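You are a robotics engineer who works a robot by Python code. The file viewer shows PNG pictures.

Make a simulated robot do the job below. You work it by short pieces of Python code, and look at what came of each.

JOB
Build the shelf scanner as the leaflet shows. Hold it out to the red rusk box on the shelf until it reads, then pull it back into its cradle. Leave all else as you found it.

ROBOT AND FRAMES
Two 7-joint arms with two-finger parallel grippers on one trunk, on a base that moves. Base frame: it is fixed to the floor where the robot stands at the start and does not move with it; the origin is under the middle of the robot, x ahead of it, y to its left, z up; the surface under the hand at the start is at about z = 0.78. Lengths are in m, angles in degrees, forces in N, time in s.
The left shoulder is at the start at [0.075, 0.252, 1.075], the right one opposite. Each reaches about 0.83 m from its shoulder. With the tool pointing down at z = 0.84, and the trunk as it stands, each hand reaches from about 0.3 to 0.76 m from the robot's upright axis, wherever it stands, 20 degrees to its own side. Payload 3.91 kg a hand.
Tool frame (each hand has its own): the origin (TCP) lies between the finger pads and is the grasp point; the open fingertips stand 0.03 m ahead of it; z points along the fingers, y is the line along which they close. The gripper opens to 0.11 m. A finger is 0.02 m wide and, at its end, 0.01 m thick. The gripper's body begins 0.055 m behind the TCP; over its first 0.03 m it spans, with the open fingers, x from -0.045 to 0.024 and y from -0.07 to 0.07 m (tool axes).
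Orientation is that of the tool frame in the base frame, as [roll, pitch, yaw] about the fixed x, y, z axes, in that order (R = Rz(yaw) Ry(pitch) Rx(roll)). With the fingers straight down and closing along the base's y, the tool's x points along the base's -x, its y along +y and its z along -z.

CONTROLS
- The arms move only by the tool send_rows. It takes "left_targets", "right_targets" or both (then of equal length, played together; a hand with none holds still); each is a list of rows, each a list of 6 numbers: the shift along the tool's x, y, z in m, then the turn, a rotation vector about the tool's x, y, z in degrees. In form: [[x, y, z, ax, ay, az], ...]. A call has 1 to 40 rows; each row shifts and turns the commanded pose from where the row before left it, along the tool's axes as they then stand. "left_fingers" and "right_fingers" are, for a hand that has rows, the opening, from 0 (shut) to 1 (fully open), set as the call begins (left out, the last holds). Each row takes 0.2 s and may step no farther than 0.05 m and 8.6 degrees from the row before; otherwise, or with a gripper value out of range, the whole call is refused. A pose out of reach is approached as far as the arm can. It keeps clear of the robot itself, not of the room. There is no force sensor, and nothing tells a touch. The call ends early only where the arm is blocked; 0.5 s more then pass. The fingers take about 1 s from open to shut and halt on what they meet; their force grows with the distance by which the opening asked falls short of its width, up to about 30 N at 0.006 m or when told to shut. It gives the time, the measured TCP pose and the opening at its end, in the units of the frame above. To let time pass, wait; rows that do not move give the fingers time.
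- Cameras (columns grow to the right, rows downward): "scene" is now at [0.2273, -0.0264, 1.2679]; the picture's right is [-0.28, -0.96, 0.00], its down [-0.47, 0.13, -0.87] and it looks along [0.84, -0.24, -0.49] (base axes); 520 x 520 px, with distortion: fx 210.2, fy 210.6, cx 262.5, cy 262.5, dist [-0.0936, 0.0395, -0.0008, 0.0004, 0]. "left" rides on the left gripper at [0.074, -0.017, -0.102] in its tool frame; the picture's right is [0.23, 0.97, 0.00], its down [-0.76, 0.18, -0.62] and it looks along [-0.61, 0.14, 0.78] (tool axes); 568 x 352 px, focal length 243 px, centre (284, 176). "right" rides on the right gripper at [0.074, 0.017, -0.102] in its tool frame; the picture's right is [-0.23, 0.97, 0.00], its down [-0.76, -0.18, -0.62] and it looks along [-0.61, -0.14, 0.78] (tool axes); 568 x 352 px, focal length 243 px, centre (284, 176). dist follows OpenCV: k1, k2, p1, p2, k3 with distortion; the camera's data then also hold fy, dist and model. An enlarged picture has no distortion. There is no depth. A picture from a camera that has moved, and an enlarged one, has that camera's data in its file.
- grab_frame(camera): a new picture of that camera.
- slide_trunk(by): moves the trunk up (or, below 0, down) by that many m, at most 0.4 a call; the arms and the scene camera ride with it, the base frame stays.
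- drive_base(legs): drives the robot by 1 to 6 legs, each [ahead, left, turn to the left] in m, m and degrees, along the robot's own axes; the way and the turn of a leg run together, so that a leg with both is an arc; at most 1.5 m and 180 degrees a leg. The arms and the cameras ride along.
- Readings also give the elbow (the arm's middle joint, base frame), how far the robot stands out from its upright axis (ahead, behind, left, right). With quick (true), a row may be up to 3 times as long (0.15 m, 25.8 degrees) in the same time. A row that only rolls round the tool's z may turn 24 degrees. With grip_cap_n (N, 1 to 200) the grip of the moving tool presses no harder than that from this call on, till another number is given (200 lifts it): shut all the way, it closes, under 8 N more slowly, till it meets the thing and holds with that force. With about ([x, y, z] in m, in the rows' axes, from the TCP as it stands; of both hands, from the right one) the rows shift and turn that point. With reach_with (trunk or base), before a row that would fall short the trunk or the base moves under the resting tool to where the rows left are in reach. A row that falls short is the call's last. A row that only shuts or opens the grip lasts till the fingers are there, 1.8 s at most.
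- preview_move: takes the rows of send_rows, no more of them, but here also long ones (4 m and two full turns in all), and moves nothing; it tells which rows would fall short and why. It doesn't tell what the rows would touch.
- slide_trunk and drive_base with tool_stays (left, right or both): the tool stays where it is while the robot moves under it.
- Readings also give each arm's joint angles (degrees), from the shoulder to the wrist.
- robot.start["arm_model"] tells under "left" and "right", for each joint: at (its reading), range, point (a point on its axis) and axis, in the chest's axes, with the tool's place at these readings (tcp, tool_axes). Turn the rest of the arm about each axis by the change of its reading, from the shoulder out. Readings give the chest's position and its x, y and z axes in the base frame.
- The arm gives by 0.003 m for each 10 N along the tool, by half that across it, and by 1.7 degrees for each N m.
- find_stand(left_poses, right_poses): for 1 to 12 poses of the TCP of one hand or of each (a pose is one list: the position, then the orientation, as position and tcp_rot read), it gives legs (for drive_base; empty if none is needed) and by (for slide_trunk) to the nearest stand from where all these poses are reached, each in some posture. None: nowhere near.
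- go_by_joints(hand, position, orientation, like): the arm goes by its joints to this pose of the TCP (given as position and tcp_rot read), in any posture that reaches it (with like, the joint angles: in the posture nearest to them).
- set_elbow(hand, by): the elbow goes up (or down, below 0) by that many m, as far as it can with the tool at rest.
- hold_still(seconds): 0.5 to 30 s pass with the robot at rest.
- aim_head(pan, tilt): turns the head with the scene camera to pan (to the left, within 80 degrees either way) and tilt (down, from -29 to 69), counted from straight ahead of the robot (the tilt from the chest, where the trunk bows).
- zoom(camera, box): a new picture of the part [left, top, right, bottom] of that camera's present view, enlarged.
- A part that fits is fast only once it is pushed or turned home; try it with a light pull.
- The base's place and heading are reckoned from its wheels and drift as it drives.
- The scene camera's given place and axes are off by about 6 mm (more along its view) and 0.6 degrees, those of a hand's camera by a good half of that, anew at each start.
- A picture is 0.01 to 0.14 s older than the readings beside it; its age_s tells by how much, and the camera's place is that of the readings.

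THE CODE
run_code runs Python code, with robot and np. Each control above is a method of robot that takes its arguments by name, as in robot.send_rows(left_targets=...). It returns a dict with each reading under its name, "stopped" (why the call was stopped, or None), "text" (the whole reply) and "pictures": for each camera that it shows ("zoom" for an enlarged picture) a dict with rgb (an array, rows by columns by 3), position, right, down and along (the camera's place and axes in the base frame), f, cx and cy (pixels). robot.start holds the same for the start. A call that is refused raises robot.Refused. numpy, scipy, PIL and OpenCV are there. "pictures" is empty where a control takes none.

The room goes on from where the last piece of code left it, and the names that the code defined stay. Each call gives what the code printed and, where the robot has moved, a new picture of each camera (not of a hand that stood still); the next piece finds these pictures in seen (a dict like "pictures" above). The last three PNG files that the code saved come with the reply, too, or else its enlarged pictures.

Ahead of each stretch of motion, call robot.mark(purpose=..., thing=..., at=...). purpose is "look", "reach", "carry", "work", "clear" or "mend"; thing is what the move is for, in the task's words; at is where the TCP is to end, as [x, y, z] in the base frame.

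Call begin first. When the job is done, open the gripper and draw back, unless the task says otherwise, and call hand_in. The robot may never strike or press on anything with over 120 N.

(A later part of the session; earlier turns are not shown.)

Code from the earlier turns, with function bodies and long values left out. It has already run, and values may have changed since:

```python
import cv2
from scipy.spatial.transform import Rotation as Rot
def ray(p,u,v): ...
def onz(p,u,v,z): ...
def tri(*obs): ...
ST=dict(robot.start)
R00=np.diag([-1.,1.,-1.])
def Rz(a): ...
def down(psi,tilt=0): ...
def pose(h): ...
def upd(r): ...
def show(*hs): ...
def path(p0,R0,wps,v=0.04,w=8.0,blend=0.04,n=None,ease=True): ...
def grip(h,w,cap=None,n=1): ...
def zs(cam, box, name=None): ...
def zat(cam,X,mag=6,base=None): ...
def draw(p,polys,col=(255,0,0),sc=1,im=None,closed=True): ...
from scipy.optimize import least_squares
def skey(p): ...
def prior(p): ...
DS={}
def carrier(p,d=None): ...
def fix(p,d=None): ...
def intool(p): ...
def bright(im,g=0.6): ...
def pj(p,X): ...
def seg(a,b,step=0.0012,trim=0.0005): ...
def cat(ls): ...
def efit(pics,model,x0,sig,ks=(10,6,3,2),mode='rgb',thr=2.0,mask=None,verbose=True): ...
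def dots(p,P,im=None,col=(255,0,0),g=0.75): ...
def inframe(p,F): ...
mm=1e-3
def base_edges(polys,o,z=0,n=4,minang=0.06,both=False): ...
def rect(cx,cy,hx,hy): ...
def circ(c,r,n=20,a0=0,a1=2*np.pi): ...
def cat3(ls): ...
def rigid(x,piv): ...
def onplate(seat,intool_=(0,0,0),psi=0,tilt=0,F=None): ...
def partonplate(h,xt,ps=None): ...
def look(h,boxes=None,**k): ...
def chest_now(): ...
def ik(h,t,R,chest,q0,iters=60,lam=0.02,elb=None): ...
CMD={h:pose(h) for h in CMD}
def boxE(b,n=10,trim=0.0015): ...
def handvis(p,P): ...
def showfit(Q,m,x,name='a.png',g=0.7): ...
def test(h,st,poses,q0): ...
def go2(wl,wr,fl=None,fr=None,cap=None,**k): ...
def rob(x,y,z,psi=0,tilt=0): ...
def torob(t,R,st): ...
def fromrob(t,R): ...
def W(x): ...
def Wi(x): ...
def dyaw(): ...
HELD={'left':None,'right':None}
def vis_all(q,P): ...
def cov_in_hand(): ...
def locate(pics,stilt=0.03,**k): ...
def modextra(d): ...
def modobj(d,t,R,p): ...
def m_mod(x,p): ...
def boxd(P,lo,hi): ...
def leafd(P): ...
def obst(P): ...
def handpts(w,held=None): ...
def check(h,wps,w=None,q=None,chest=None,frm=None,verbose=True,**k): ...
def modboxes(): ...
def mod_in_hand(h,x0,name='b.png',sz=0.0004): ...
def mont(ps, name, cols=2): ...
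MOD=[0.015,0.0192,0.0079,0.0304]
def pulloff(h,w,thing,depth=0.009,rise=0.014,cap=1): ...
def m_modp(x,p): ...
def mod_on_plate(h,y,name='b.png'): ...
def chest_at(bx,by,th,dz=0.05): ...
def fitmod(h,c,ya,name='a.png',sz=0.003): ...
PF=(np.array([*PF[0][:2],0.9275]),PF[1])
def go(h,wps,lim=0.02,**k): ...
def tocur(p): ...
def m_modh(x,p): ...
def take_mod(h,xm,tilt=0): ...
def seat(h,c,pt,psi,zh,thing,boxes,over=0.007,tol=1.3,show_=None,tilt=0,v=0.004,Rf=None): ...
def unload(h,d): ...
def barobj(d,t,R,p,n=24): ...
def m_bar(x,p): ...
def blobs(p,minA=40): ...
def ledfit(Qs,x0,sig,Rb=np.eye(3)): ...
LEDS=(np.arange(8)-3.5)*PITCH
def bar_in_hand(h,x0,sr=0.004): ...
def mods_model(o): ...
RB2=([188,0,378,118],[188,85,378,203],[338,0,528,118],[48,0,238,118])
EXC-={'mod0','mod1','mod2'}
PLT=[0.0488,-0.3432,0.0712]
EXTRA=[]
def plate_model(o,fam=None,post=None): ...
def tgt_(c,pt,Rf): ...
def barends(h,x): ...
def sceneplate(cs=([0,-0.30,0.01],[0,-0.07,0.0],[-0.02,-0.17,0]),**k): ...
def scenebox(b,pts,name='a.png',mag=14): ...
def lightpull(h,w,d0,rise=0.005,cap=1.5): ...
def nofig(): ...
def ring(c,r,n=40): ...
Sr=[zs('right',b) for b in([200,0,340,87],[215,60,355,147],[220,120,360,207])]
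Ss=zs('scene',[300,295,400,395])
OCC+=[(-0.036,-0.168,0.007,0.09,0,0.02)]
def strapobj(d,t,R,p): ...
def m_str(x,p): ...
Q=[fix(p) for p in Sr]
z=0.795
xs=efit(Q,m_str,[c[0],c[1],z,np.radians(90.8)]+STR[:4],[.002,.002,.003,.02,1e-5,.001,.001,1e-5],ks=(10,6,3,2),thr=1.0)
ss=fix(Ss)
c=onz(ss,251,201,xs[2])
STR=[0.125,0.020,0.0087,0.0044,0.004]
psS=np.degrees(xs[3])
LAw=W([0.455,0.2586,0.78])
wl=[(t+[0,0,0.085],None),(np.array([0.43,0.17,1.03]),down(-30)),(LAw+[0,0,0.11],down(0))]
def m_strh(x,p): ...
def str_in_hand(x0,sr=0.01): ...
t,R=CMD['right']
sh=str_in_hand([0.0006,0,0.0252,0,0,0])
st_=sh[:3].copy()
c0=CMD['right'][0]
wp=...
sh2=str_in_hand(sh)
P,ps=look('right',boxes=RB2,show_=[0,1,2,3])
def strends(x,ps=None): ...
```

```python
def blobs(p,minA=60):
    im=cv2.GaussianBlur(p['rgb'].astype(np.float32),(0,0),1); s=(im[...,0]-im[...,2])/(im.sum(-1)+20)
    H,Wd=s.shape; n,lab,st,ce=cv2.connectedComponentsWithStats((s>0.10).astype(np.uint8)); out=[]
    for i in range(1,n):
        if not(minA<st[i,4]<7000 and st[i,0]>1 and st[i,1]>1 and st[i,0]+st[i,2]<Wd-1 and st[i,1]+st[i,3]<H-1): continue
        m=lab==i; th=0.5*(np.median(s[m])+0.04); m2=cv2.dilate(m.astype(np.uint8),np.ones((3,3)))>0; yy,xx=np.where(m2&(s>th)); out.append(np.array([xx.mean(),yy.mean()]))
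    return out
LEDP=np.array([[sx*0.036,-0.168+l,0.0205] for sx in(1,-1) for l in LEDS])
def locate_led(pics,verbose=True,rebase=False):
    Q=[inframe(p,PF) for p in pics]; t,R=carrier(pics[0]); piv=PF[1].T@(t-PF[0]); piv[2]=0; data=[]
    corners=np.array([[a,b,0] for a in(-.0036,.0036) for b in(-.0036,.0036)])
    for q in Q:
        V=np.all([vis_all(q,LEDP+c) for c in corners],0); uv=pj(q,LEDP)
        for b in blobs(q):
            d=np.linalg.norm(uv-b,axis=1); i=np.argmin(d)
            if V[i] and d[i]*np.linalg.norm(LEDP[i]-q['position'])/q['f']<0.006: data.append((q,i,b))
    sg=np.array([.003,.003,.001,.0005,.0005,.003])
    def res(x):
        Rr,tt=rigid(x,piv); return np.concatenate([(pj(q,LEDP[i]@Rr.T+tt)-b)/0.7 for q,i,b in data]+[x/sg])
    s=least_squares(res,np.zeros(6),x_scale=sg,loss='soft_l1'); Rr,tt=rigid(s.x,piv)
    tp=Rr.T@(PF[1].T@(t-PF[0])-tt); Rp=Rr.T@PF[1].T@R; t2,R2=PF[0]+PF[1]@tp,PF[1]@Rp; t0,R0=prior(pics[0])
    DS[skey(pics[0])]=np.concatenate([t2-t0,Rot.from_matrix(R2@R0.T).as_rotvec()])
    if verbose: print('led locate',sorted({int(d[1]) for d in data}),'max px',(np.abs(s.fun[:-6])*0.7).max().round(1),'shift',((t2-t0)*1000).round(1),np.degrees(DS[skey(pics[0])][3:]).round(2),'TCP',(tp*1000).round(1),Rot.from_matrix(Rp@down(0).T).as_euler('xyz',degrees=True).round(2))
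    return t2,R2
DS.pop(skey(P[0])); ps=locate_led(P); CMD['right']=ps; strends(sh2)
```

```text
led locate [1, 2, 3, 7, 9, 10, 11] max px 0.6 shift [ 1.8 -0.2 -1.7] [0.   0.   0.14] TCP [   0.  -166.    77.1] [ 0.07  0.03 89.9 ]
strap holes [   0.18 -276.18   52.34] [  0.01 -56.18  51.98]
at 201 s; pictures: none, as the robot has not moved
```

```python
st_=sh2[:3].copy(); Rrel=Rot.from_rotvec([0,0,sh2[5]]).as_matrix()@R00; Rf=Rz(90)@Rrel.T
go('right',[tgt_([0,-0.168,0.0435],st_,Rf)],v=0.005)
def lookled(h,boxes): P=[zs(h,b) for b in boxes]; return P,locate_led(P)
P,ps=lookled('right',RB2); CMD['right']=ps; strends(sh2)
OCC.append((0,-0.168,0.02,0.125,0.039,0.044)); Sa=sceneplate(cs=([0,-0.31,0.01],[0,-0.03,0.0],[-0.03,-0.17,0],[0,0.04,0])); OCC.pop()
ims=[]
for y in(-0.058,-0.278):
    q=inframe(zat('scene',PF[0]+PF[1]@[0,y,0.04],mag=16),PF); ims.append(draw(q,[ring([0,y,0.0435],0.0046)],im=bright(q['rgb'],0.8)))
mont(ims,'a.png')
```

```text
go right 3 rows -> [ 0.4362 -0.1613  0.9974] err mm [-0.7 -0.1  1.4] deg [ 0.   -0.   -0.01] w 0.0398
led locate [0, 1, 2, 3, 9, 10, 11] max px 0.5 shift [ 1.4 -0.7 -1.5] [0.   0.   0.06] TCP [   0.1 -168.4   69.2] [ 0.05  0.02 89.82]
strap holes [   0.14 -278.57   44.4 ] [  0.27 -58.57  44.1 ]
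locate: shift mm [-2.7  1.5  1.3] [-0.01 -0.28 -0.03] TCP on plate [-152.9 -236.   400.4] rot [-55.36  -0.02  83.76]
at 202 s; pictures: scene, right, a.png
```

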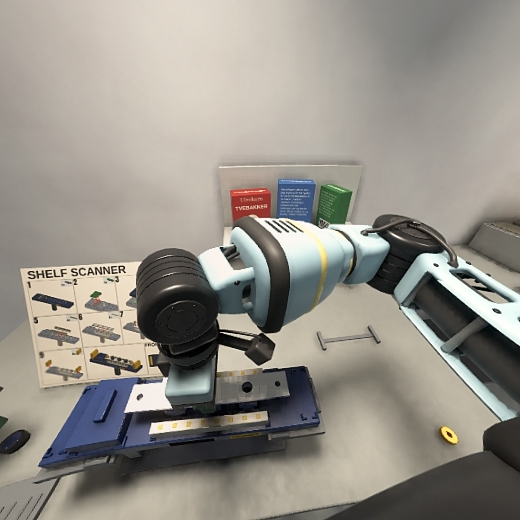

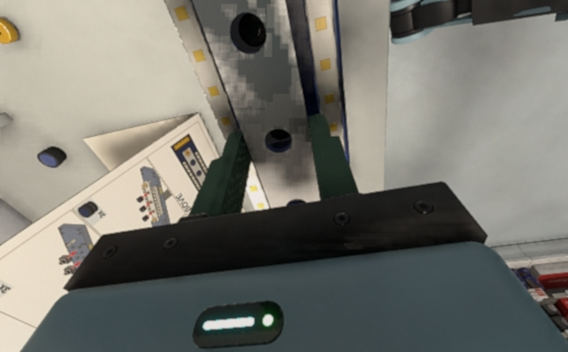

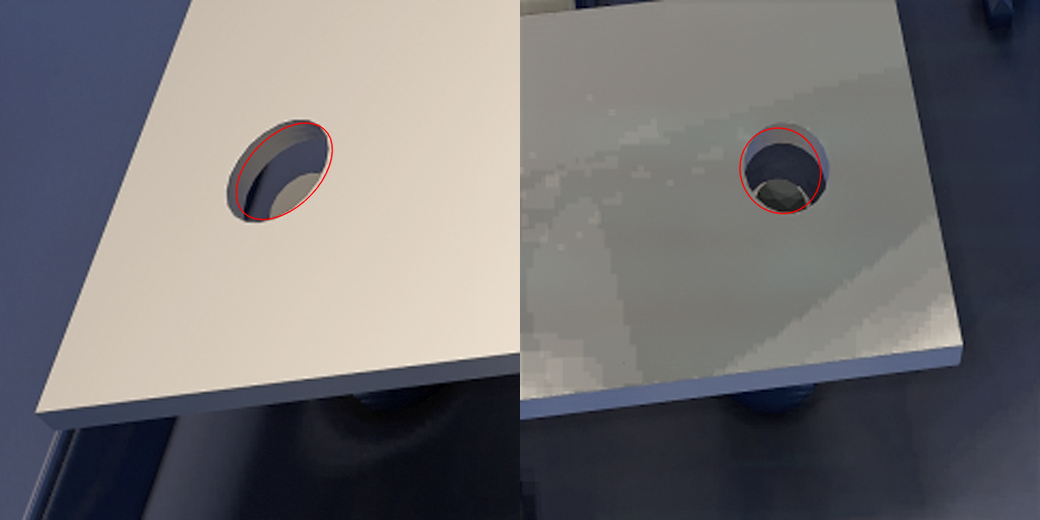

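```python
go('right',[tgt_([0,-0.168,0.042],st_,Rf),tgt_([0,-0.168,0.0258],st_,Rf)],v=0.004,blend=0.001)
P,ps=lookled('right',RB2); sh3=str_in_hand(sh2,sr=0.03); strends(sh3,ps)
```

```text
go right 6 rows -> [ 0.4368 -0.1618  0.982 ] err mm [-0.1 -0.6  3.7] deg [ 0.1   0.   -0.01] w 0.0398
led locate [0, 1, 2, 9, 10, 11] max px 0.5 shift [ 1.2  0.5 -2.5] [0.   0.   0.08] TCP [   0.  -168.5   51.3] [ 0.02 -0.07 89.87]
efit n 104 med px 0.42 x [ 0.0002  0.0002  0.0237  0.0001 -0.0186 -0.0081]
strap holes [   0.42 -278.65   25.44] [ -0.86 -58.7   29.8 ]
at 203 s; pictures: scene, right, b.png
```

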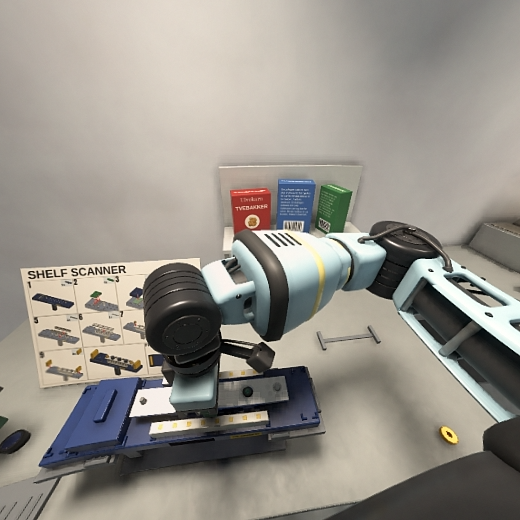

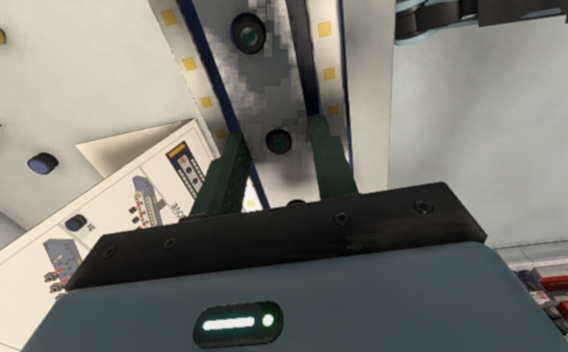

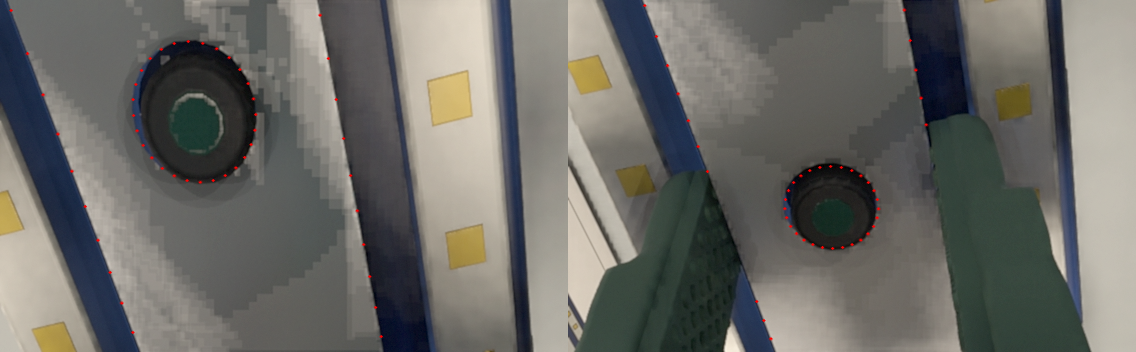

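```python
CMD['right']=ps; HELD['right']=None; OCC.append((0,-0.168,0.02,0.125,0.020,0.024)); EXC|={'modtop','post0','post1','mod0','mod1','mod2'}
N1w=W([0.742,-0.259,0.779]); t,R=CMD['right']
wp=[(t+[0,0,0.07],None),(N1w+[-0.12,0.01,0.22],down(30)),(N1w+[-0.01,0,0.14],down(0)),(N1w+[0,0,0.085],None)]; b=check('right',wp,w=0.046,blend=0.06)
robot.mark(purpose='reach', thing='nut', at=list(N1w+[0,0,0.035]))
go('right',wp,f=0.046,pre=2,blend=0.06)
Sa=sceneplate(cs=([0,-0.31,0.01],[0,-0.03,0.0],[-0.03,-0.17,0],[0,0.04,0])); ims=[]
for y in(-0.07,-0.266):
    q=inframe(zat('scene',PF[0]+PF[1]@[0,y,0.025],mag=10),PF); ims.append(draw(q,[np.c_[rect(0,-168,20,125),np.full(4,24)]*mm],im=bright(q['rgb'],0.8)))
mont(ims,'a.png')
Pn=zat('right',N1w+[0,0,0.006],mag=6); mont([Pn],'b.png')
```

```text
right ik err 0.000 end q [109  14 -92  53  86 -83  49] | hand-scanner 0.005, arm-shelf 0.036, hand-shelf 0.047, hand-table 0.052, hand-leaf 0.069
go right 18 rows -> [ 0.7396 -0.2656  0.8654] err mm [-1.7  1.4  1.4] deg [-0.1 -0.1  0.2] w 0.0457
locate: shift mm [0.8 1.  1.9] [0.01 0.02 0.19] TCP on plate [-148.4 -236.5  398.1] rot [-55.07  -0.    83.98]
at 208 s; pictures: scene, right, a.png, b.png
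```

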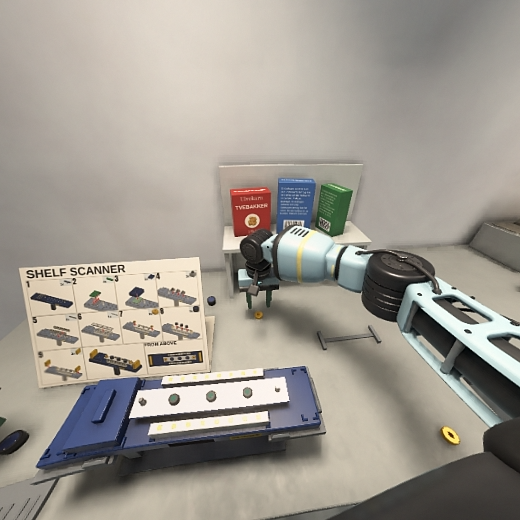

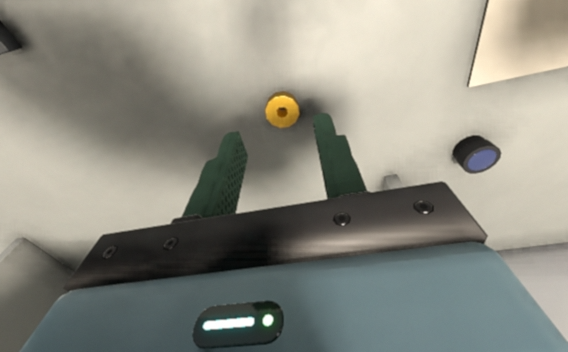

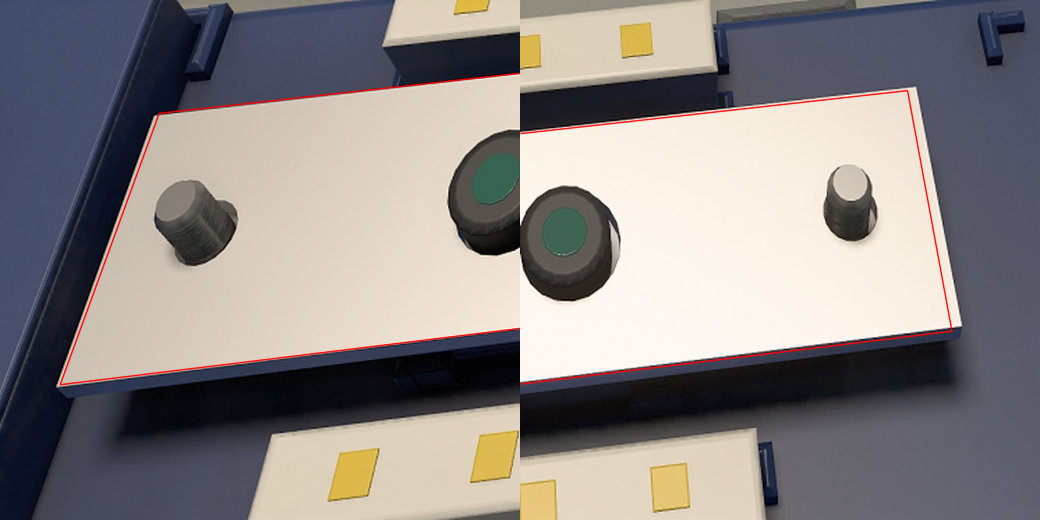

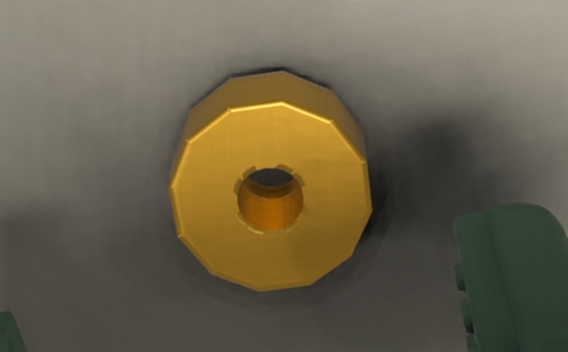

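```python
NUT=[0.013,0.010,0.0042]
def prism(n,r,z0,z1,o,a0=0,k=4,top=True,bottom=True):
    a=a0+np.arange(n+1)*2*np.pi/n; V=np.stack([np.cos(a),np.sin(a)],1)*r; L=[]
    for i in range(n):
        mid=(V[i]+V[i+1])/2; facing=(o[:2]-mid)@mid>0
        if top: L.append(seg([*V[i],z1],[*V[i+1],z1],step=k,trim=0.0008)+(np.ones(k,bool),))
        if bottom: L.append(seg([*V[i],z0],[*V[i+1],z0],step=k,trim=0.0008)+(np.full(k,facing),))
    return L
def nutobj(d,t,R,p):
    o=R.T@(p['position']-t); P,T,V=cat3(prism(12,d[0],0,d[1]-0.0003,o)+[circ([0,0,d[1]],d[2],20)])
    P=P@R.T+t; return P,T@R.T,V&handvis(p,P)
def m_nut(x,p): return nutobj(x[4:7],x[:3],Rz(np.degrees(x[3])),p)
q=fix(Pn); c=onz(q,270,198,0.7885); v=onz(q,283,102,0.7885)-c; print(c,np.linalg.norm(v))
xn=efit([q],m_nut,[c[0],c[1],0.7785,np.arctan2(v[1],v[0]),np.linalg.norm(v)+0.0003,0.010,0.0042],[.002,.002,.0001,.1,.001,.002,.0005],ks=(8,4,2),thr=1.0); showfit([q],m_nut,xn); print(np.degrees(xn[3])%30)
CMD['right']=carrier(Pn); print(CMD['right'][0])
Pl3=zat('right',W([0.8165,-0.0995,0.79]),mag=6); mont([bright(Pl3['rgb'])],'b.png')
```

```text
[ 0.7436 -0.2657  0.7885] 0.013232830430851694
efit n 92 med px 0.52 x [ 0.7434 -0.2656  0.7785  2.8047  0.0136  0.0115  0.0045]
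10.698905644982432
[ 0.7393 -0.2661  0.8654]
at 208 s; pictures: a.png, b.png
```

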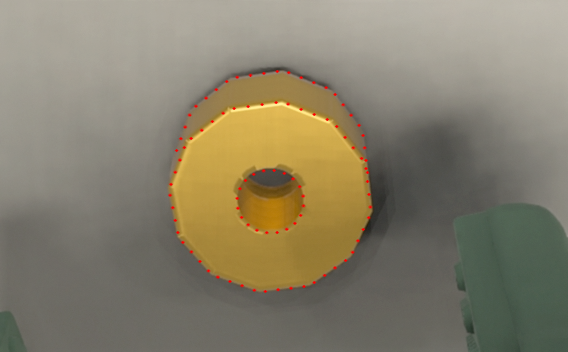

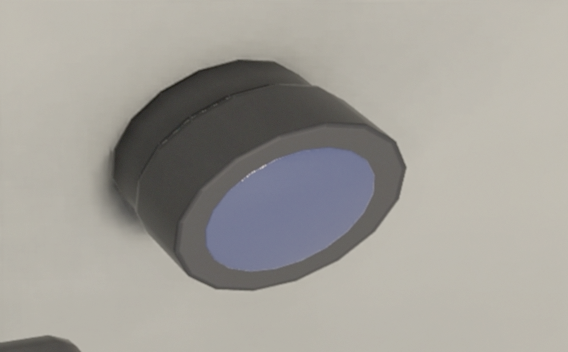

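```python
NUT=list(xn[4:7]); psN=np.degrees(xn[3])%30+15-30
go('right',[([xn[0],xn[1],0.7785+0.0333],down(psN))],v=0.018,f=0.04); grip('right',0); assert 0.023<ST['right_grip_width']<0.028
def m_nuth(x,p): return nutobj(NUT,x[:3],Rot.from_rotvec(x[3:6]).as_matrix()@R00@Rz(15),p)
def nut_in_hand(x0,name='b.png',sz=0.002,sr=0.002):
    q=intool(zs('right',[230,100,330,162])); x=efit([q],m_nuth,x0,[.002,.0003,sz,sr,sr,.02],ks=(14,8,4,2),thr=1.0); showfit([q],m_nuth,x,name); return x
nh=nut_in_hand([0,0,0.0333,0,0,0]); nt=nh[:3].copy(); HELD['right']=([(0,0,.012,.012,0,.0115)],nt,R00)
def zrows(h,poses):
    """rows whose turn is a pure roll about the tool's z"""
    p,R=CMD[h]; rows=[]
    for q,da in poses: rows.append([float(v) for v in R.T@(q-p)]+[0.,0.,float(-da)]); p=q; R=R@Rz(-da)
    return rows,(p,R)
def spinpath(h,pts,ang,hold0=0,hold1=0,v=0.04,blend=0.05):
    p0,R0=CMD[h]; n=max(len(path(p0,R0,[(p,None) for p in pts],v=v,blend=blend)),int(np.ceil(abs(ang)/21))+hold0+hold1+1)
    ps=path(p0,R0,[(p,None) for p in pts],v=v,blend=blend,n=n); w=np.zeros(n); w[hold0:n-hold1]=1; w[hold0]=w[n-hold1-1]=0.5
    return [(p,a) for (p,_),a in zip(ps,w/w.sum()*ang)]
c0=CMD['right'][0]; th,Rh=onplate([0,-0.058,0.048],nt,psi=268)
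poses=spinpath('right',[c0+[-0.01,0,0.10],c0+[-0.14,0.0,0.22],th+[0.01,-0.02,0.05],th],268+0.75-psN,hold0=6,hold1=1)
rows,end=zrows('right',poses); print(len(rows),robot.preview_move(right_targets=rows)['text'])
q=np.array(ST['right_joint angles']); R=CMD['right'][1]; H=handpts(0.026,HELD['right']); mn={}
for p,a in poses:
    R=R@Rz(-a); q,e,pts=ik('right',p,R,chest_now(),q,iters=15)
    for n_,d in obst(p+H@R.T).items(): mn[n_]=min(mn.get(n_,9),round(d.min(),3))
print(q.round(),e,mn)
```

```text
go right 5 rows -> [ 0.7436 -0.2646  0.8106] err mm [ 0.2  1.  -1.2] deg [ 0.2  -0.02 -0.1 ] w 0.0397
grip right 0.0259 [0.7436, -0.2647, 0.8108] None
efit n 63 med px 0.45 x [ 0.001  -0.0005  0.032   0.0007 -0.0004 -0.0031]
22 every row is in reach
[ 118.   -8.  -81.   89.   91.  -99. -162.] 3.1392153520454266e-08 {'leaf': np.float64(0.075), 'wall': np.float64(0.217), 'shelf': np.float64(0.045), 'boxes': np.float64(0.102), 'scanner': np.float64(0.01), 'table': np.float64(0.013)}
at 210 s; pictures: scene, right, b.png
```

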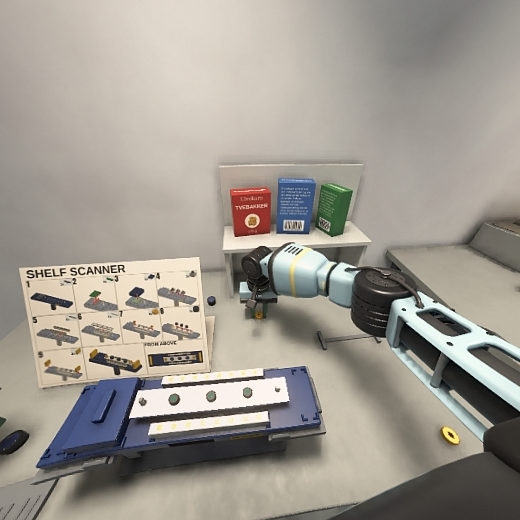

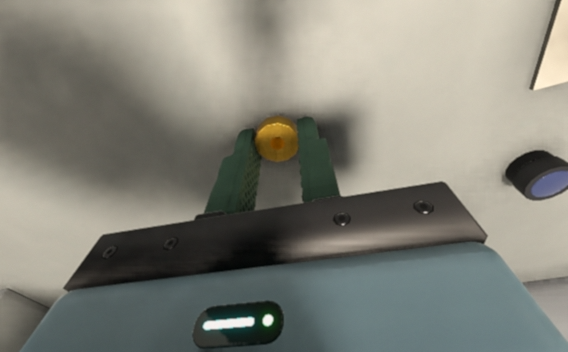

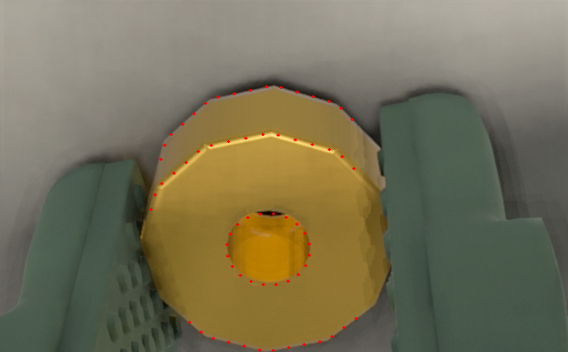

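```python
def play(h,poses,f=None,cap=None,pre=0,post=0,lim=0.02):
    rows,end=zrows(h,poses); rows=[[0.]*6]*pre+rows+[[0.]*6]*post
    for i in range(0,len(rows),40):
        a={h+'_targets':rows[i:i+40]}
        if f is not None: a[h+'_fingers']=f/0.11
        if cap is not None: a['grip_cap_n']=cap
        r=upd(robot.send_rows(**a))
        if r['stopped'] or 'short' in r['text']:
            print('STOP',r['stopped'],[l for l in r['text'].split('\n') if 'short' in l or 'block' in l]); CMD[h]=pose(h); return False
    CMD[h]=end; p,R=pose(h)
    print('play',len(rows),'rows ->',p,'err mm',((p-end[0])*1000).round(1),'deg',Rot.from_matrix(R@end[1].T).as_rotvec(degrees=True).round(2),'w',ST[h+'_grip_width'],'q7',ST[h+'_joint angles'][6]); return True
robot.mark(purpose='carry', thing='nut', at=list(onplate([0,-0.058,0.037],nt,psi=268)[0]))
play('right',poses); show('right')
nh=nut_in_hand(nh); nt=nh[:3].copy()
def strapx(o):
    L=[seg([s*0.02,-0.293,0.024],[s*0.02,-0.043,0.024],step=40) for s in(1,-1)]
    return cat3(L+[circ([0,y,MOD[3]-0.0007],MOD[2],20) for y in(-0.108,-0.168,-0.228)])
P,ps=look('right',boxes=RB2,show_=[0,1,2,3]); print(partonplate('right',nt,ps))
DS.pop(skey(P[0])); ps2=locate_led(P); print(partonplate('right',nt,ps2))
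```

```text
Traceback (most recent call last):
  File "code127", line 13, in <module>
    play('right',poses); show('right')
    ~~~~^^^^^^^^^^^^^^^
  File "code127", line 7, in play
    r=upd(robot.send_rows(**a))
          ~~~~~~~~~~~~~~~^^^^^
Refused: row 7 steps farther than a row can; nothing moved
at 210 s; pictures: scene
```

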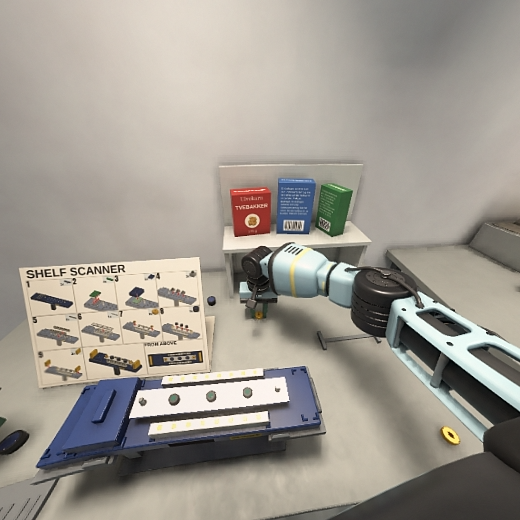

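```python
def spinpath(h,pts,ang,hold0=0,hold1=0,v=0.04,blend=0.05,wmax=8.5):
    p0,R0=CMD[h]; n=max(len(path(p0,R0,[(p,None) for p in pts],v=v,blend=blend)),int(np.ceil(abs(ang)/wmax))+hold0+hold1+1)
    ps=path(p0,R0,[(p,None) for p in pts],v=v,blend=blend,n=n); w=np.zeros(n); w[hold0:n-hold1]=1; w[hold0]=w[n-hold1-1]=0.5
    return [(p,a) for (p,_),a in zip(ps,w/w.sum()*ang)]
def spincheck(h,poses):
    q=np.array(ST[h+'_joint angles']); R=CMD[h][1]; H=handpts(ST[h+'_grip_width'],HELD[h]); mn={}; em=0
    for p,a in poses:
        R=R@Rz(-a); q,e,pts=ik(h,p,R,chest_now(),q,iters=15); em=max(em,e)
        for n_,d in obst(p+H@R.T).items(): mn[n_]=min(mn.get(n_,9),float(round(d.min(),3)))
    print(len(poses),'rows',q.round(),round(em,4),mn); return mn
poses=spinpath('right',[c0+[-0.025,0,0.09],c0+[-0.15,0.0,0.22],th+[0.01,-0.02,0.04],th],268+0.75-psN,hold0=2,hold1=0)
mn=spincheck('right',poses); assert mn['shelf']>0.025 and mn['leaf']>0.03
play('right',poses); show('right')
nh=nut_in_hand(nh); nt=nh[:3].copy()
P,ps=look('right',boxes=RB2,show_=[0,1,2,3]); print(partonplate('right',nt,ps))
DS.pop(skey(P[0])); ps2=locate_led(P); print(partonplate('right',nt,ps2))
```

```text
36 rows [ 120.   -8.  -82.   89.   93.  -97. -162.] 0.0 {'leaf': 0.073, 'wall': 0.218, 'shelf': 0.046, 'boxes': 0.108, 'scanner': 0.01, 'table': 0.007}
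play 36 rows -> [ 0.4366 -0.0501  1.0085] err mm [0.6 2.3 1. ] deg [ 0.5   0.09 -0.45] w 0.0259 q7 -161.7
right [0.4366, -0.0501, 1.0085] [-179.9, -0.5, 88.3] w 0.0259 q [119.6, -7.7, -82.5, 89.0, 92.8, -96.7, -161.7] elb [0.499, -0.3534, 1.1591]
t 217.1 base [0.082, -0.2425, 9.7] chest [0.1284, -0.2355, 1.1461] stopped None
efit n 59 med px 0.63 x [ 0.0006 -0.0007  0.0327  0.0012 -0.0008 -0.0063]
locate: shift mm [ 1.1 -1.7 -1.7] [-0.   -0.    0.47] TCP on plate [  2.5 -59.2  79. ] rot [ -0.09   0.51 -91.94]
[  1.84 -58.28  46.31]
Traceback (most recent call last):
  File "code128", line 16, in <module>
    DS.pop(skey(P[0])); ps2=locate_led(P); print(partonplate('right',nt,ps2))
                            ~~~~~~~~~~^^^
  File "code121", line 23, in locate_led
    if verbose: print('led locate',sorted({int(d[1]) for d in data}),'max px',(np.abs(s.fun[:-6])*0.7).max().round(1),'shift',((t2-t0)*1000).round(1),np.degrees(DS[skey(pics[0])][3:]).round(2),'TCP',(tp*1000).round(1),Rot.from_matrix(Rp@down(0).T).as_euler('xyz',degrees=True).round(2))
                                                                              ~~~~~~~~~~~~~~~~~~~~~~~~~~~~^^
ValueError: zero-size array to reduction operation maximum which has no identity
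at 217 s; pictures: scene, right, b.png, a.png
```

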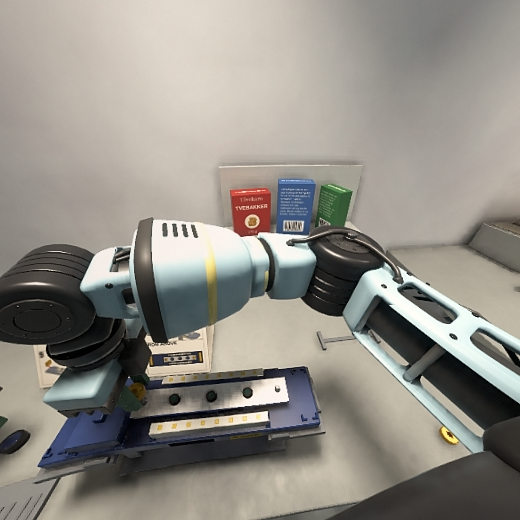

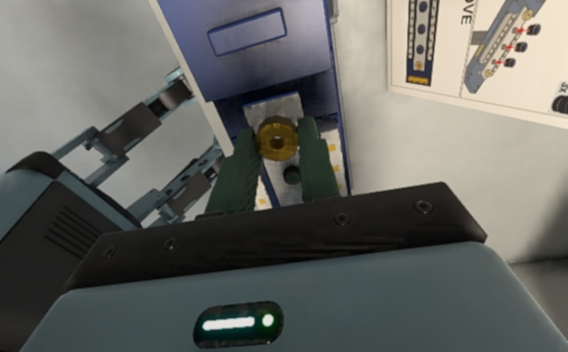

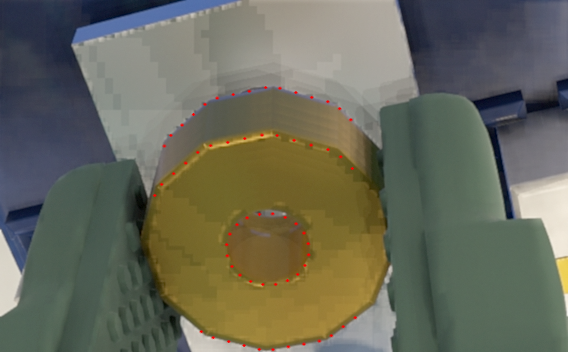

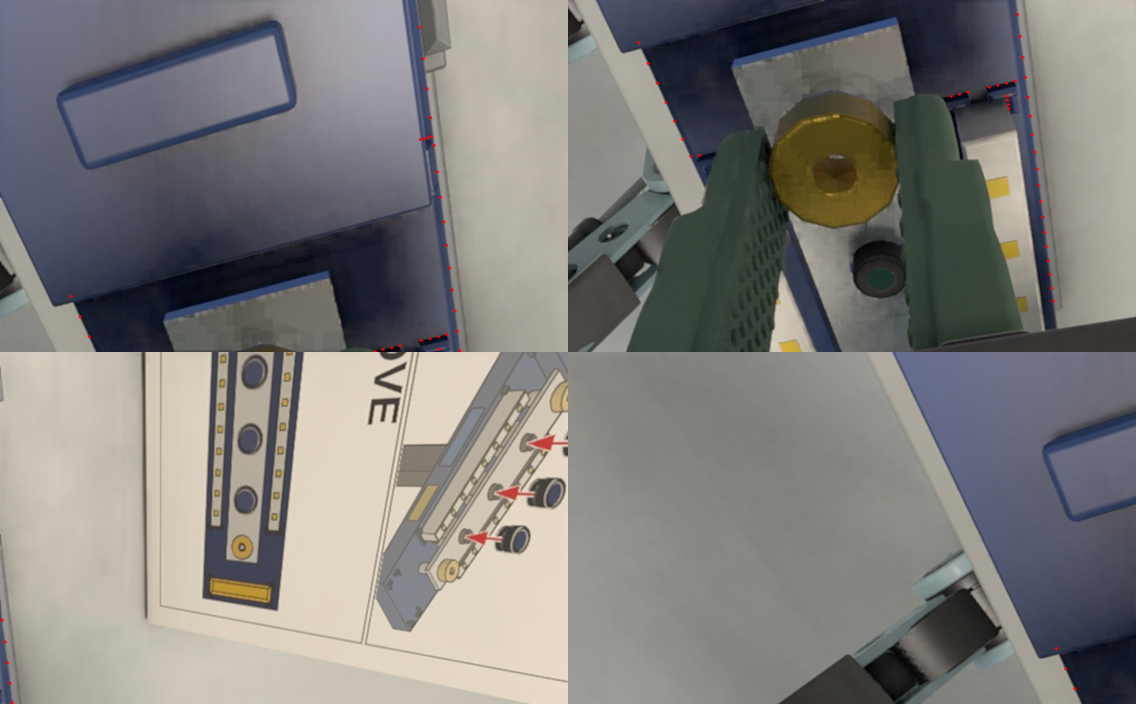

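```python
def covx(o):
    P,T=boxE((0,0,0.0449,0.0339,0,0.0216),16); k=P[:,2]>0.0215
    P2,T2=boxE((0,0,0.0212,0.0058,0.022,0.0355),10); k2=P2[:,2]>0.035
    return cat3([(P[k],T[k]),(P2[k2],T2[k2])])
def barrelx(o): return cat3([circ([0,y,MOD[3]-0.0008],MOD[2],24) for i,y in enumerate((-0.108,-0.168,-0.228)) if 'barrel%d'%i not in EXC])
EXTRA[:]=[covx,barrelx]; PLT[0]=0.0496
DS.pop(skey(P[0]),None); ps=locate(P,show_=[0,1]); print(partonplate('right',nt,ps))
Sa=sceneplate(cs=([0,-0.31,0.01],[0,-0.06,0.02],[-0.03,-0.17,0],[0,0.04,0]))
q=inframe(zat('scene',PF[0]+PF[1]@[0,-0.058,0.042],mag=14),PF); e=partonplate('right',nt,ps)/1000
mont([draw(q,[ring(e,0.0135),ring(e+[0,0,0.0115],0.0135),ring([0,-0.058,0.037],0.003)],im=bright(q['rgb'],0.7))],'b.png')
```

```text
locate: shift mm [ 1.8 -0.4  0.4] [-0.    0.    0.22] TCP on plate [  3.2 -58.   81.1] rot [ -0.09   0.5  -92.18]
[  2.5  -57.07  48.4 ]
locate: shift mm [-1.1  1.2  0.9] [ 0.04 -0.29 -0.03] TCP on plate [-151.  -236.3  399.3] rot [-55.37  -0.06  83.77]
at 217 s; pictures: a.png, b.png
```

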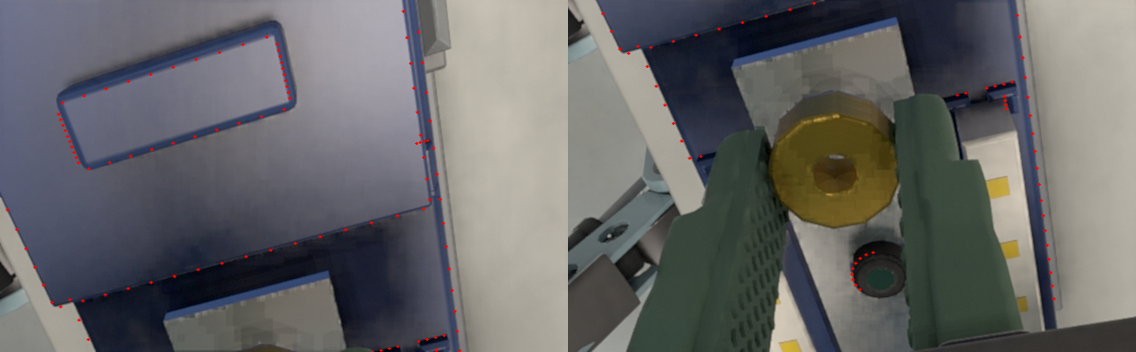

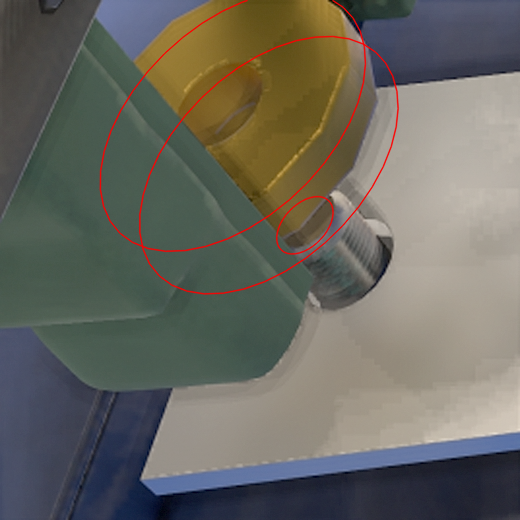

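```python
def strapx(o):
    y0,y1=-0.2943,-0.0424
    L=[seg([s*0.02,y0,0.024],[s*0.02,y1,0.024],step=60) for s in(1,-1)]+[seg([-0.02,y,0.024],[0.02,y,0.024],step=14) for y in(y0,y1)]
    return cat3(L)
def ledx(o):
    return cat3([base_edges([rect(c[0],c[1],0.003,0.003)],o,z=0.0205,n=3,both=True) for c in LEDP])
def covx(o):
    P,T=boxE((0,0,0.0449,0.0339,0,0.0216),16); k=P[:,2]>0.0215; return P[k],T[k],np.ones(k.sum(),bool)
EXTRA[:]=[covx,barrelx,strapx,ledx]; PLT[0]=0.0492
Pz=[zs('right',b) for b in([200,70,340,157],[260,110,400,197],[180,140,320,227])]
DS.pop(skey(P[0]),None); ps=locate(P[:2]+Pz,show_=[2,3]); print(partonplate('right',nt,ps))
qs=zat('scene',PF[0]+PF[1]@[0,-0.058,0.042],mag=14)
DS.pop(skey(qs),None); Sa=[zat('scene',PF[0]+PF[1]@c,mag=8) for c in([0,-0.30,0.01],[0,-0.12,0.02],[-0.03,-0.05,0.01],[0,-0.21,0.01])]; locate(Sa,sp=0.003,stilt=0.1)
q=inframe(qs,PF); qh=inframe(Pz[0],PF); top=partonplate('right',nt-[0,0,NUT[1]],ps)/1000; uh=pj(qh,top[None])[0]
X,e=tri((q,222,103),(qh,*uh)); print(X*1000-[0,0,NUT[1]*1000],e)
M=plate_model(q['position']); im=dots(q,M[0][M[2]]); mont([draw(q,[ring(X,0.0045),ring(X,0.0135),ring(X-[0,0,NUT[1]],0.0135),ring([0,-0.058,0.024],0.004)],im=im,col=(0,255,255))],'b.png')
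```

```text
locate: shift mm [ 1.4 -0.8 -1.2] [-0.   -0.    0.48] TCP on plate [  2.8 -58.3  79.5] rot [ -0.09   0.51 -91.92]
[  2.08 -57.42  46.81]
locate: shift mm [0.7 0.8 1.2] [0.04 0.01 0.1 ] TCP on plate [-149.2 -236.7  399.6] rot [-55.06  -0.04  83.89]
[  2.7232 -55.995   49.6011] [0.0001, 0.0001]
at 217 s; pictures: a.png, b.png
```

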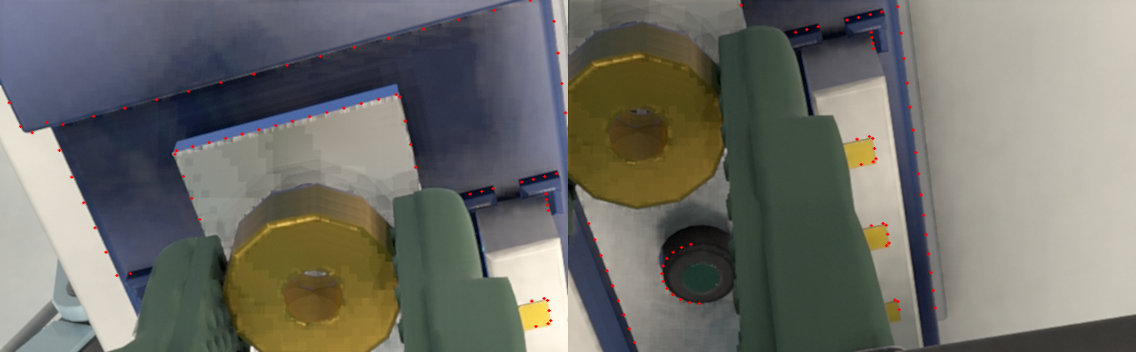

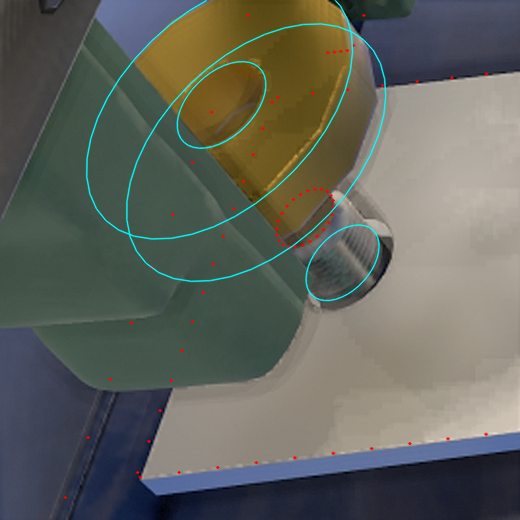

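```python
NUT[0]=0.01346; nh=nut_in_hand(nh,sz=0.003); nt=nh[:3].copy()
def setcmd(h,pt,Xp,R):
    CMD[h]=(PF[0]+PF[1]@np.array(Xp)-R@pt,R)
setcmd('right',nt,[0.0026,-0.0562,0.0493],ps[1])
go('right',[onplate([0,-0.058,0.039],nt,psi=268)],v=0.005)
def nut_stereo(y,name='b.png',boxes=([188,0,378,118],[200,70,340,157],[260,110,400,197],[180,140,320,227]),z=0.039):
    Pz=[zs('right',b) for b in boxes]; ps=locate(Pz); e=partonplate('right',nt,ps); print('by hand',e)
    Sa=[zat('scene',PF[0]+PF[1]@c,mag=8) for c in([0,-0.30,0.01],[0,-0.12,0.02],[-0.03,-0.05,0.01],[0,-0.21,0.01])]; locate(Sa,sp=0.003,stilt=0.1,verbose=False)
    q=inframe(zat('scene',PF[0]+PF[1]@[0,y,z],mag=16),PF); X=np.array([0,y,z]); M=plate_model(q['position']); im=dots(q,M[0][M[2]])
    mont([draw(q,[ring(X+[0,0,NUT[1]],0.0045),ring(X,0.0133),ring([0,y,0.024],0.004)],im=im,col=(0,255,255)),bright(q['rgb'],0.7)],name)
    qh=inframe(Pz[1],PF); uh=pj(qh,(partonplate('right',nt-[0,0,NUT[1]],ps)/1000)[None])[0]
    return ps,q,(qh,*uh)
ps,q,hob=nut_stereo(-0.058)
```

```text
efit n 63 med px 0.71 x [ 0.0012 -0.0005  0.0317  0.002  -0.0015 -0.0132]
go right 4 rows -> [ 0.4338 -0.0524  0.9984] err mm [-2.2  0.2  0.2] deg [-0.09  0.2  -0.46] w 0.0259
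locate: shift mm [ 1.9 -1.2 -0.7] [ 0.   -0.    0.31] TCP on plate [  0.6 -60.8  69.1] rot [ -0.16  -0.06 -92.14]
by hand [  0.07 -59.56  37.39]
at 218 s; pictures: scene, right, b.png
```

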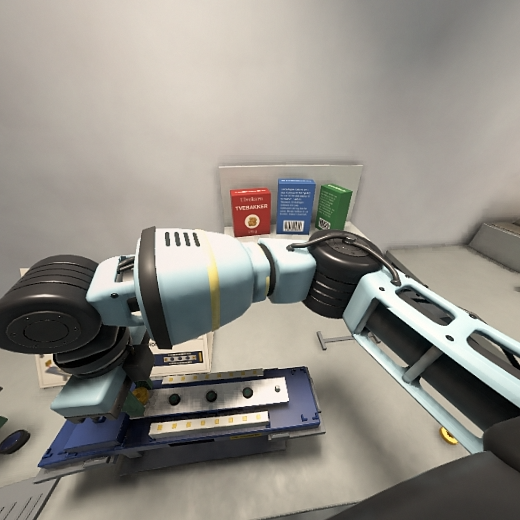

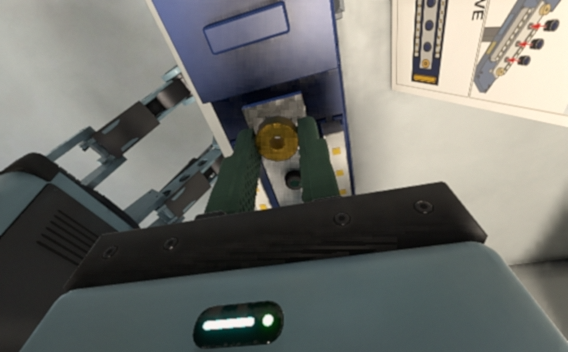

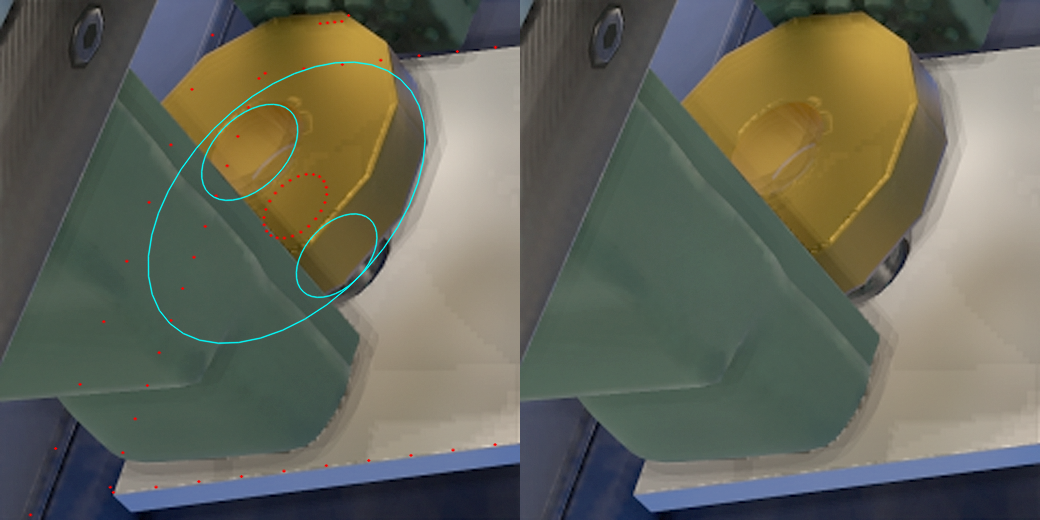

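```python
import inspect
print(ST["right joints allow a turn about the tool's z of"], ST['right_joint angles'])
print(partonplate('right',nt), partonplate('right',nt,pose('right')))
ps,q,hob=nut_stereo(-0.058)
print(tri((q,259,149),hob))
```

```text
[330.0, -10.0] [118.7, -7.6, -83.4, 89.8, 92.2, -96.4, -161.1]
[  0. -58.  39.] [ -2.29 -57.77  39.22]
locate: shift mm [ 1.9 -1.2 -0.6] [-0.   -0.    0.34] TCP on plate [  0.6 -60.7  69.1] rot [ -0.16  -0.06 -92.11]
by hand [  0.05 -59.54  37.45]
(array([ 0.0003, -0.0588,  0.0503]), [0.0, 0.0])
at 218 s; pictures: b.png
```

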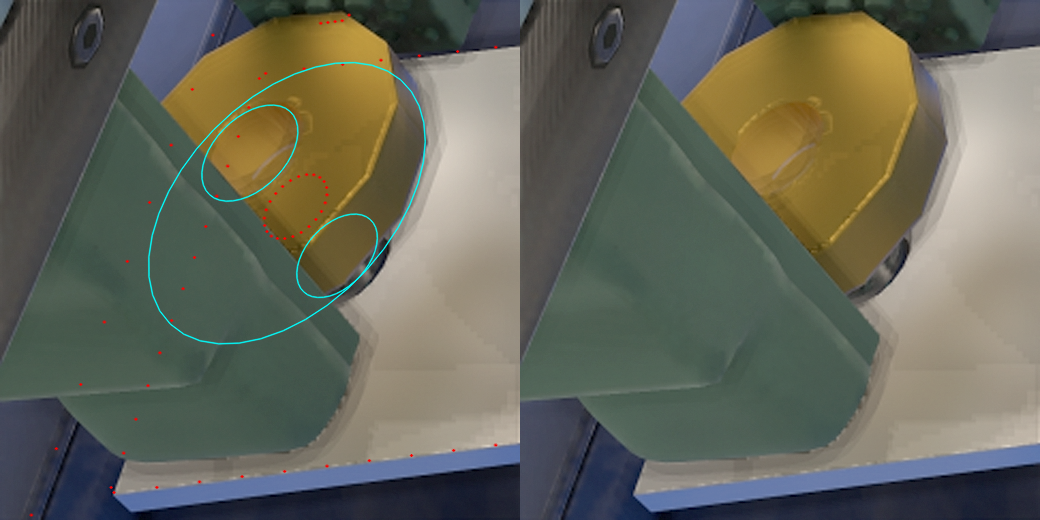

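```python
h='right'
tg=onplate([0,-0.0575,0.032],nt,psi=268)
robot.mark(purpose='work',thing='nut onto the left post',at=list(tg[0]))
go(h,[onplate([0,-0.0574,0.0378],nt,psi=268),tg],v=0.003,blend=0.001,post=1)
print(partonplate(h,nt,pose(h)))
ps,q,hob=nut_stereo(-0.058,z=0.032)
```

```text
go right 5 rows -> [ 0.4353 -0.0543  0.9904] err mm [-0.7 -2.2 -0.8] deg [-0.1   0.1  -0.46] w 0.0259
[ -0.76 -59.69  31.22]
locate: shift mm [ 0.5  0.  -1.4] [-0.  -0.   0.4] TCP on plate [  0.2 -60.4  61.2] rot [ -0.08  -0.11 -92.02]
by hand [ -0.32 -59.22  29.53]
at 220 s; pictures: scene, right, b.png
```

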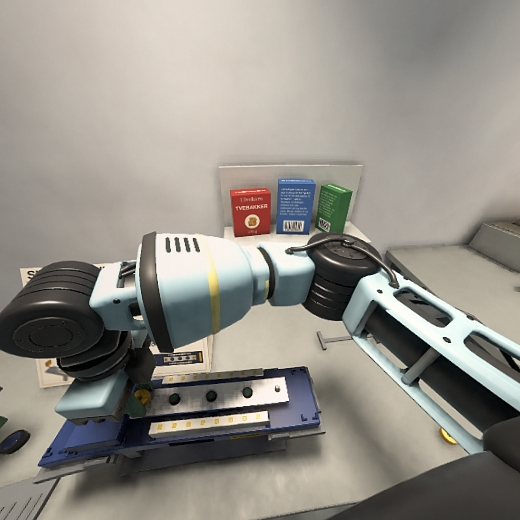

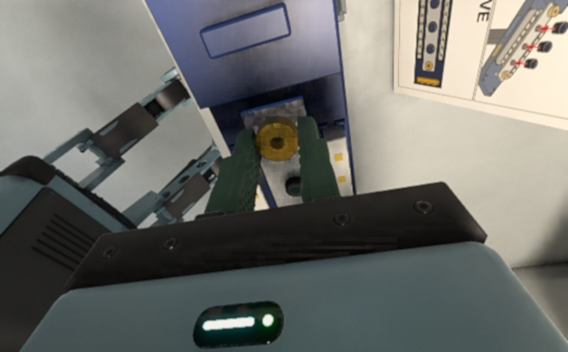

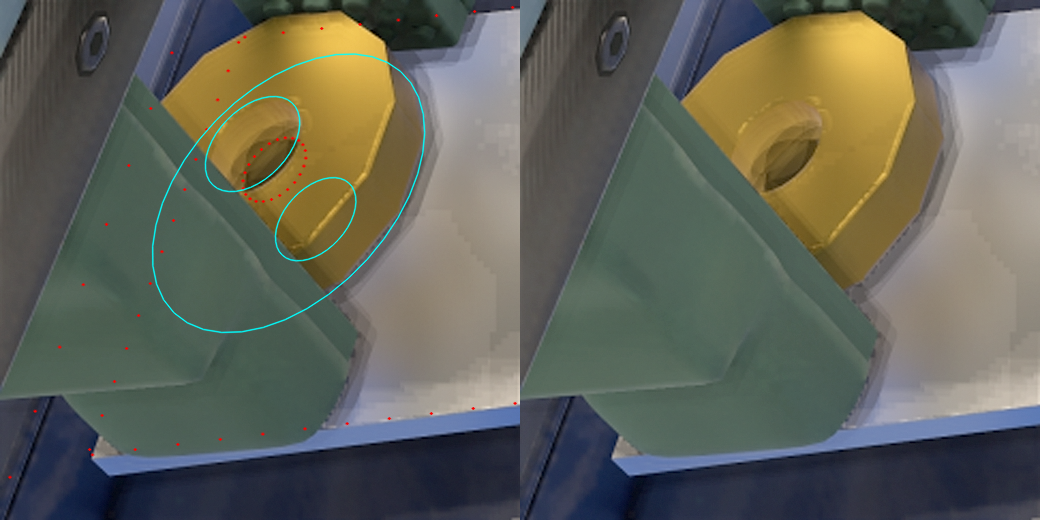

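```python
tg=onplate([0,-0.0574,0.0255],nt,psi=268)
go(h,[tg],v=0.003,post=1)
print(partonplate(h,nt,pose(h)))
ps,q,hob=nut_stereo(-0.058,z=0.026)
```

```text
go right 5 rows -> [ 0.4354 -0.0544  0.9904] err mm [-0.6 -2.4  5.7] deg [ 0.01  0.2  -0.45] w 0.0259
[ -0.72 -59.74  31.22]
locate: shift mm [ 0.9 -0.2 -1.8] [ 0.   -0.    0.47] TCP on plate [  0.2 -60.5  60.9] rot [ -0.16   0.05 -91.97]
by hand [ -0.37 -59.23  29.26]
at 221 s; pictures: scene, b.png
```

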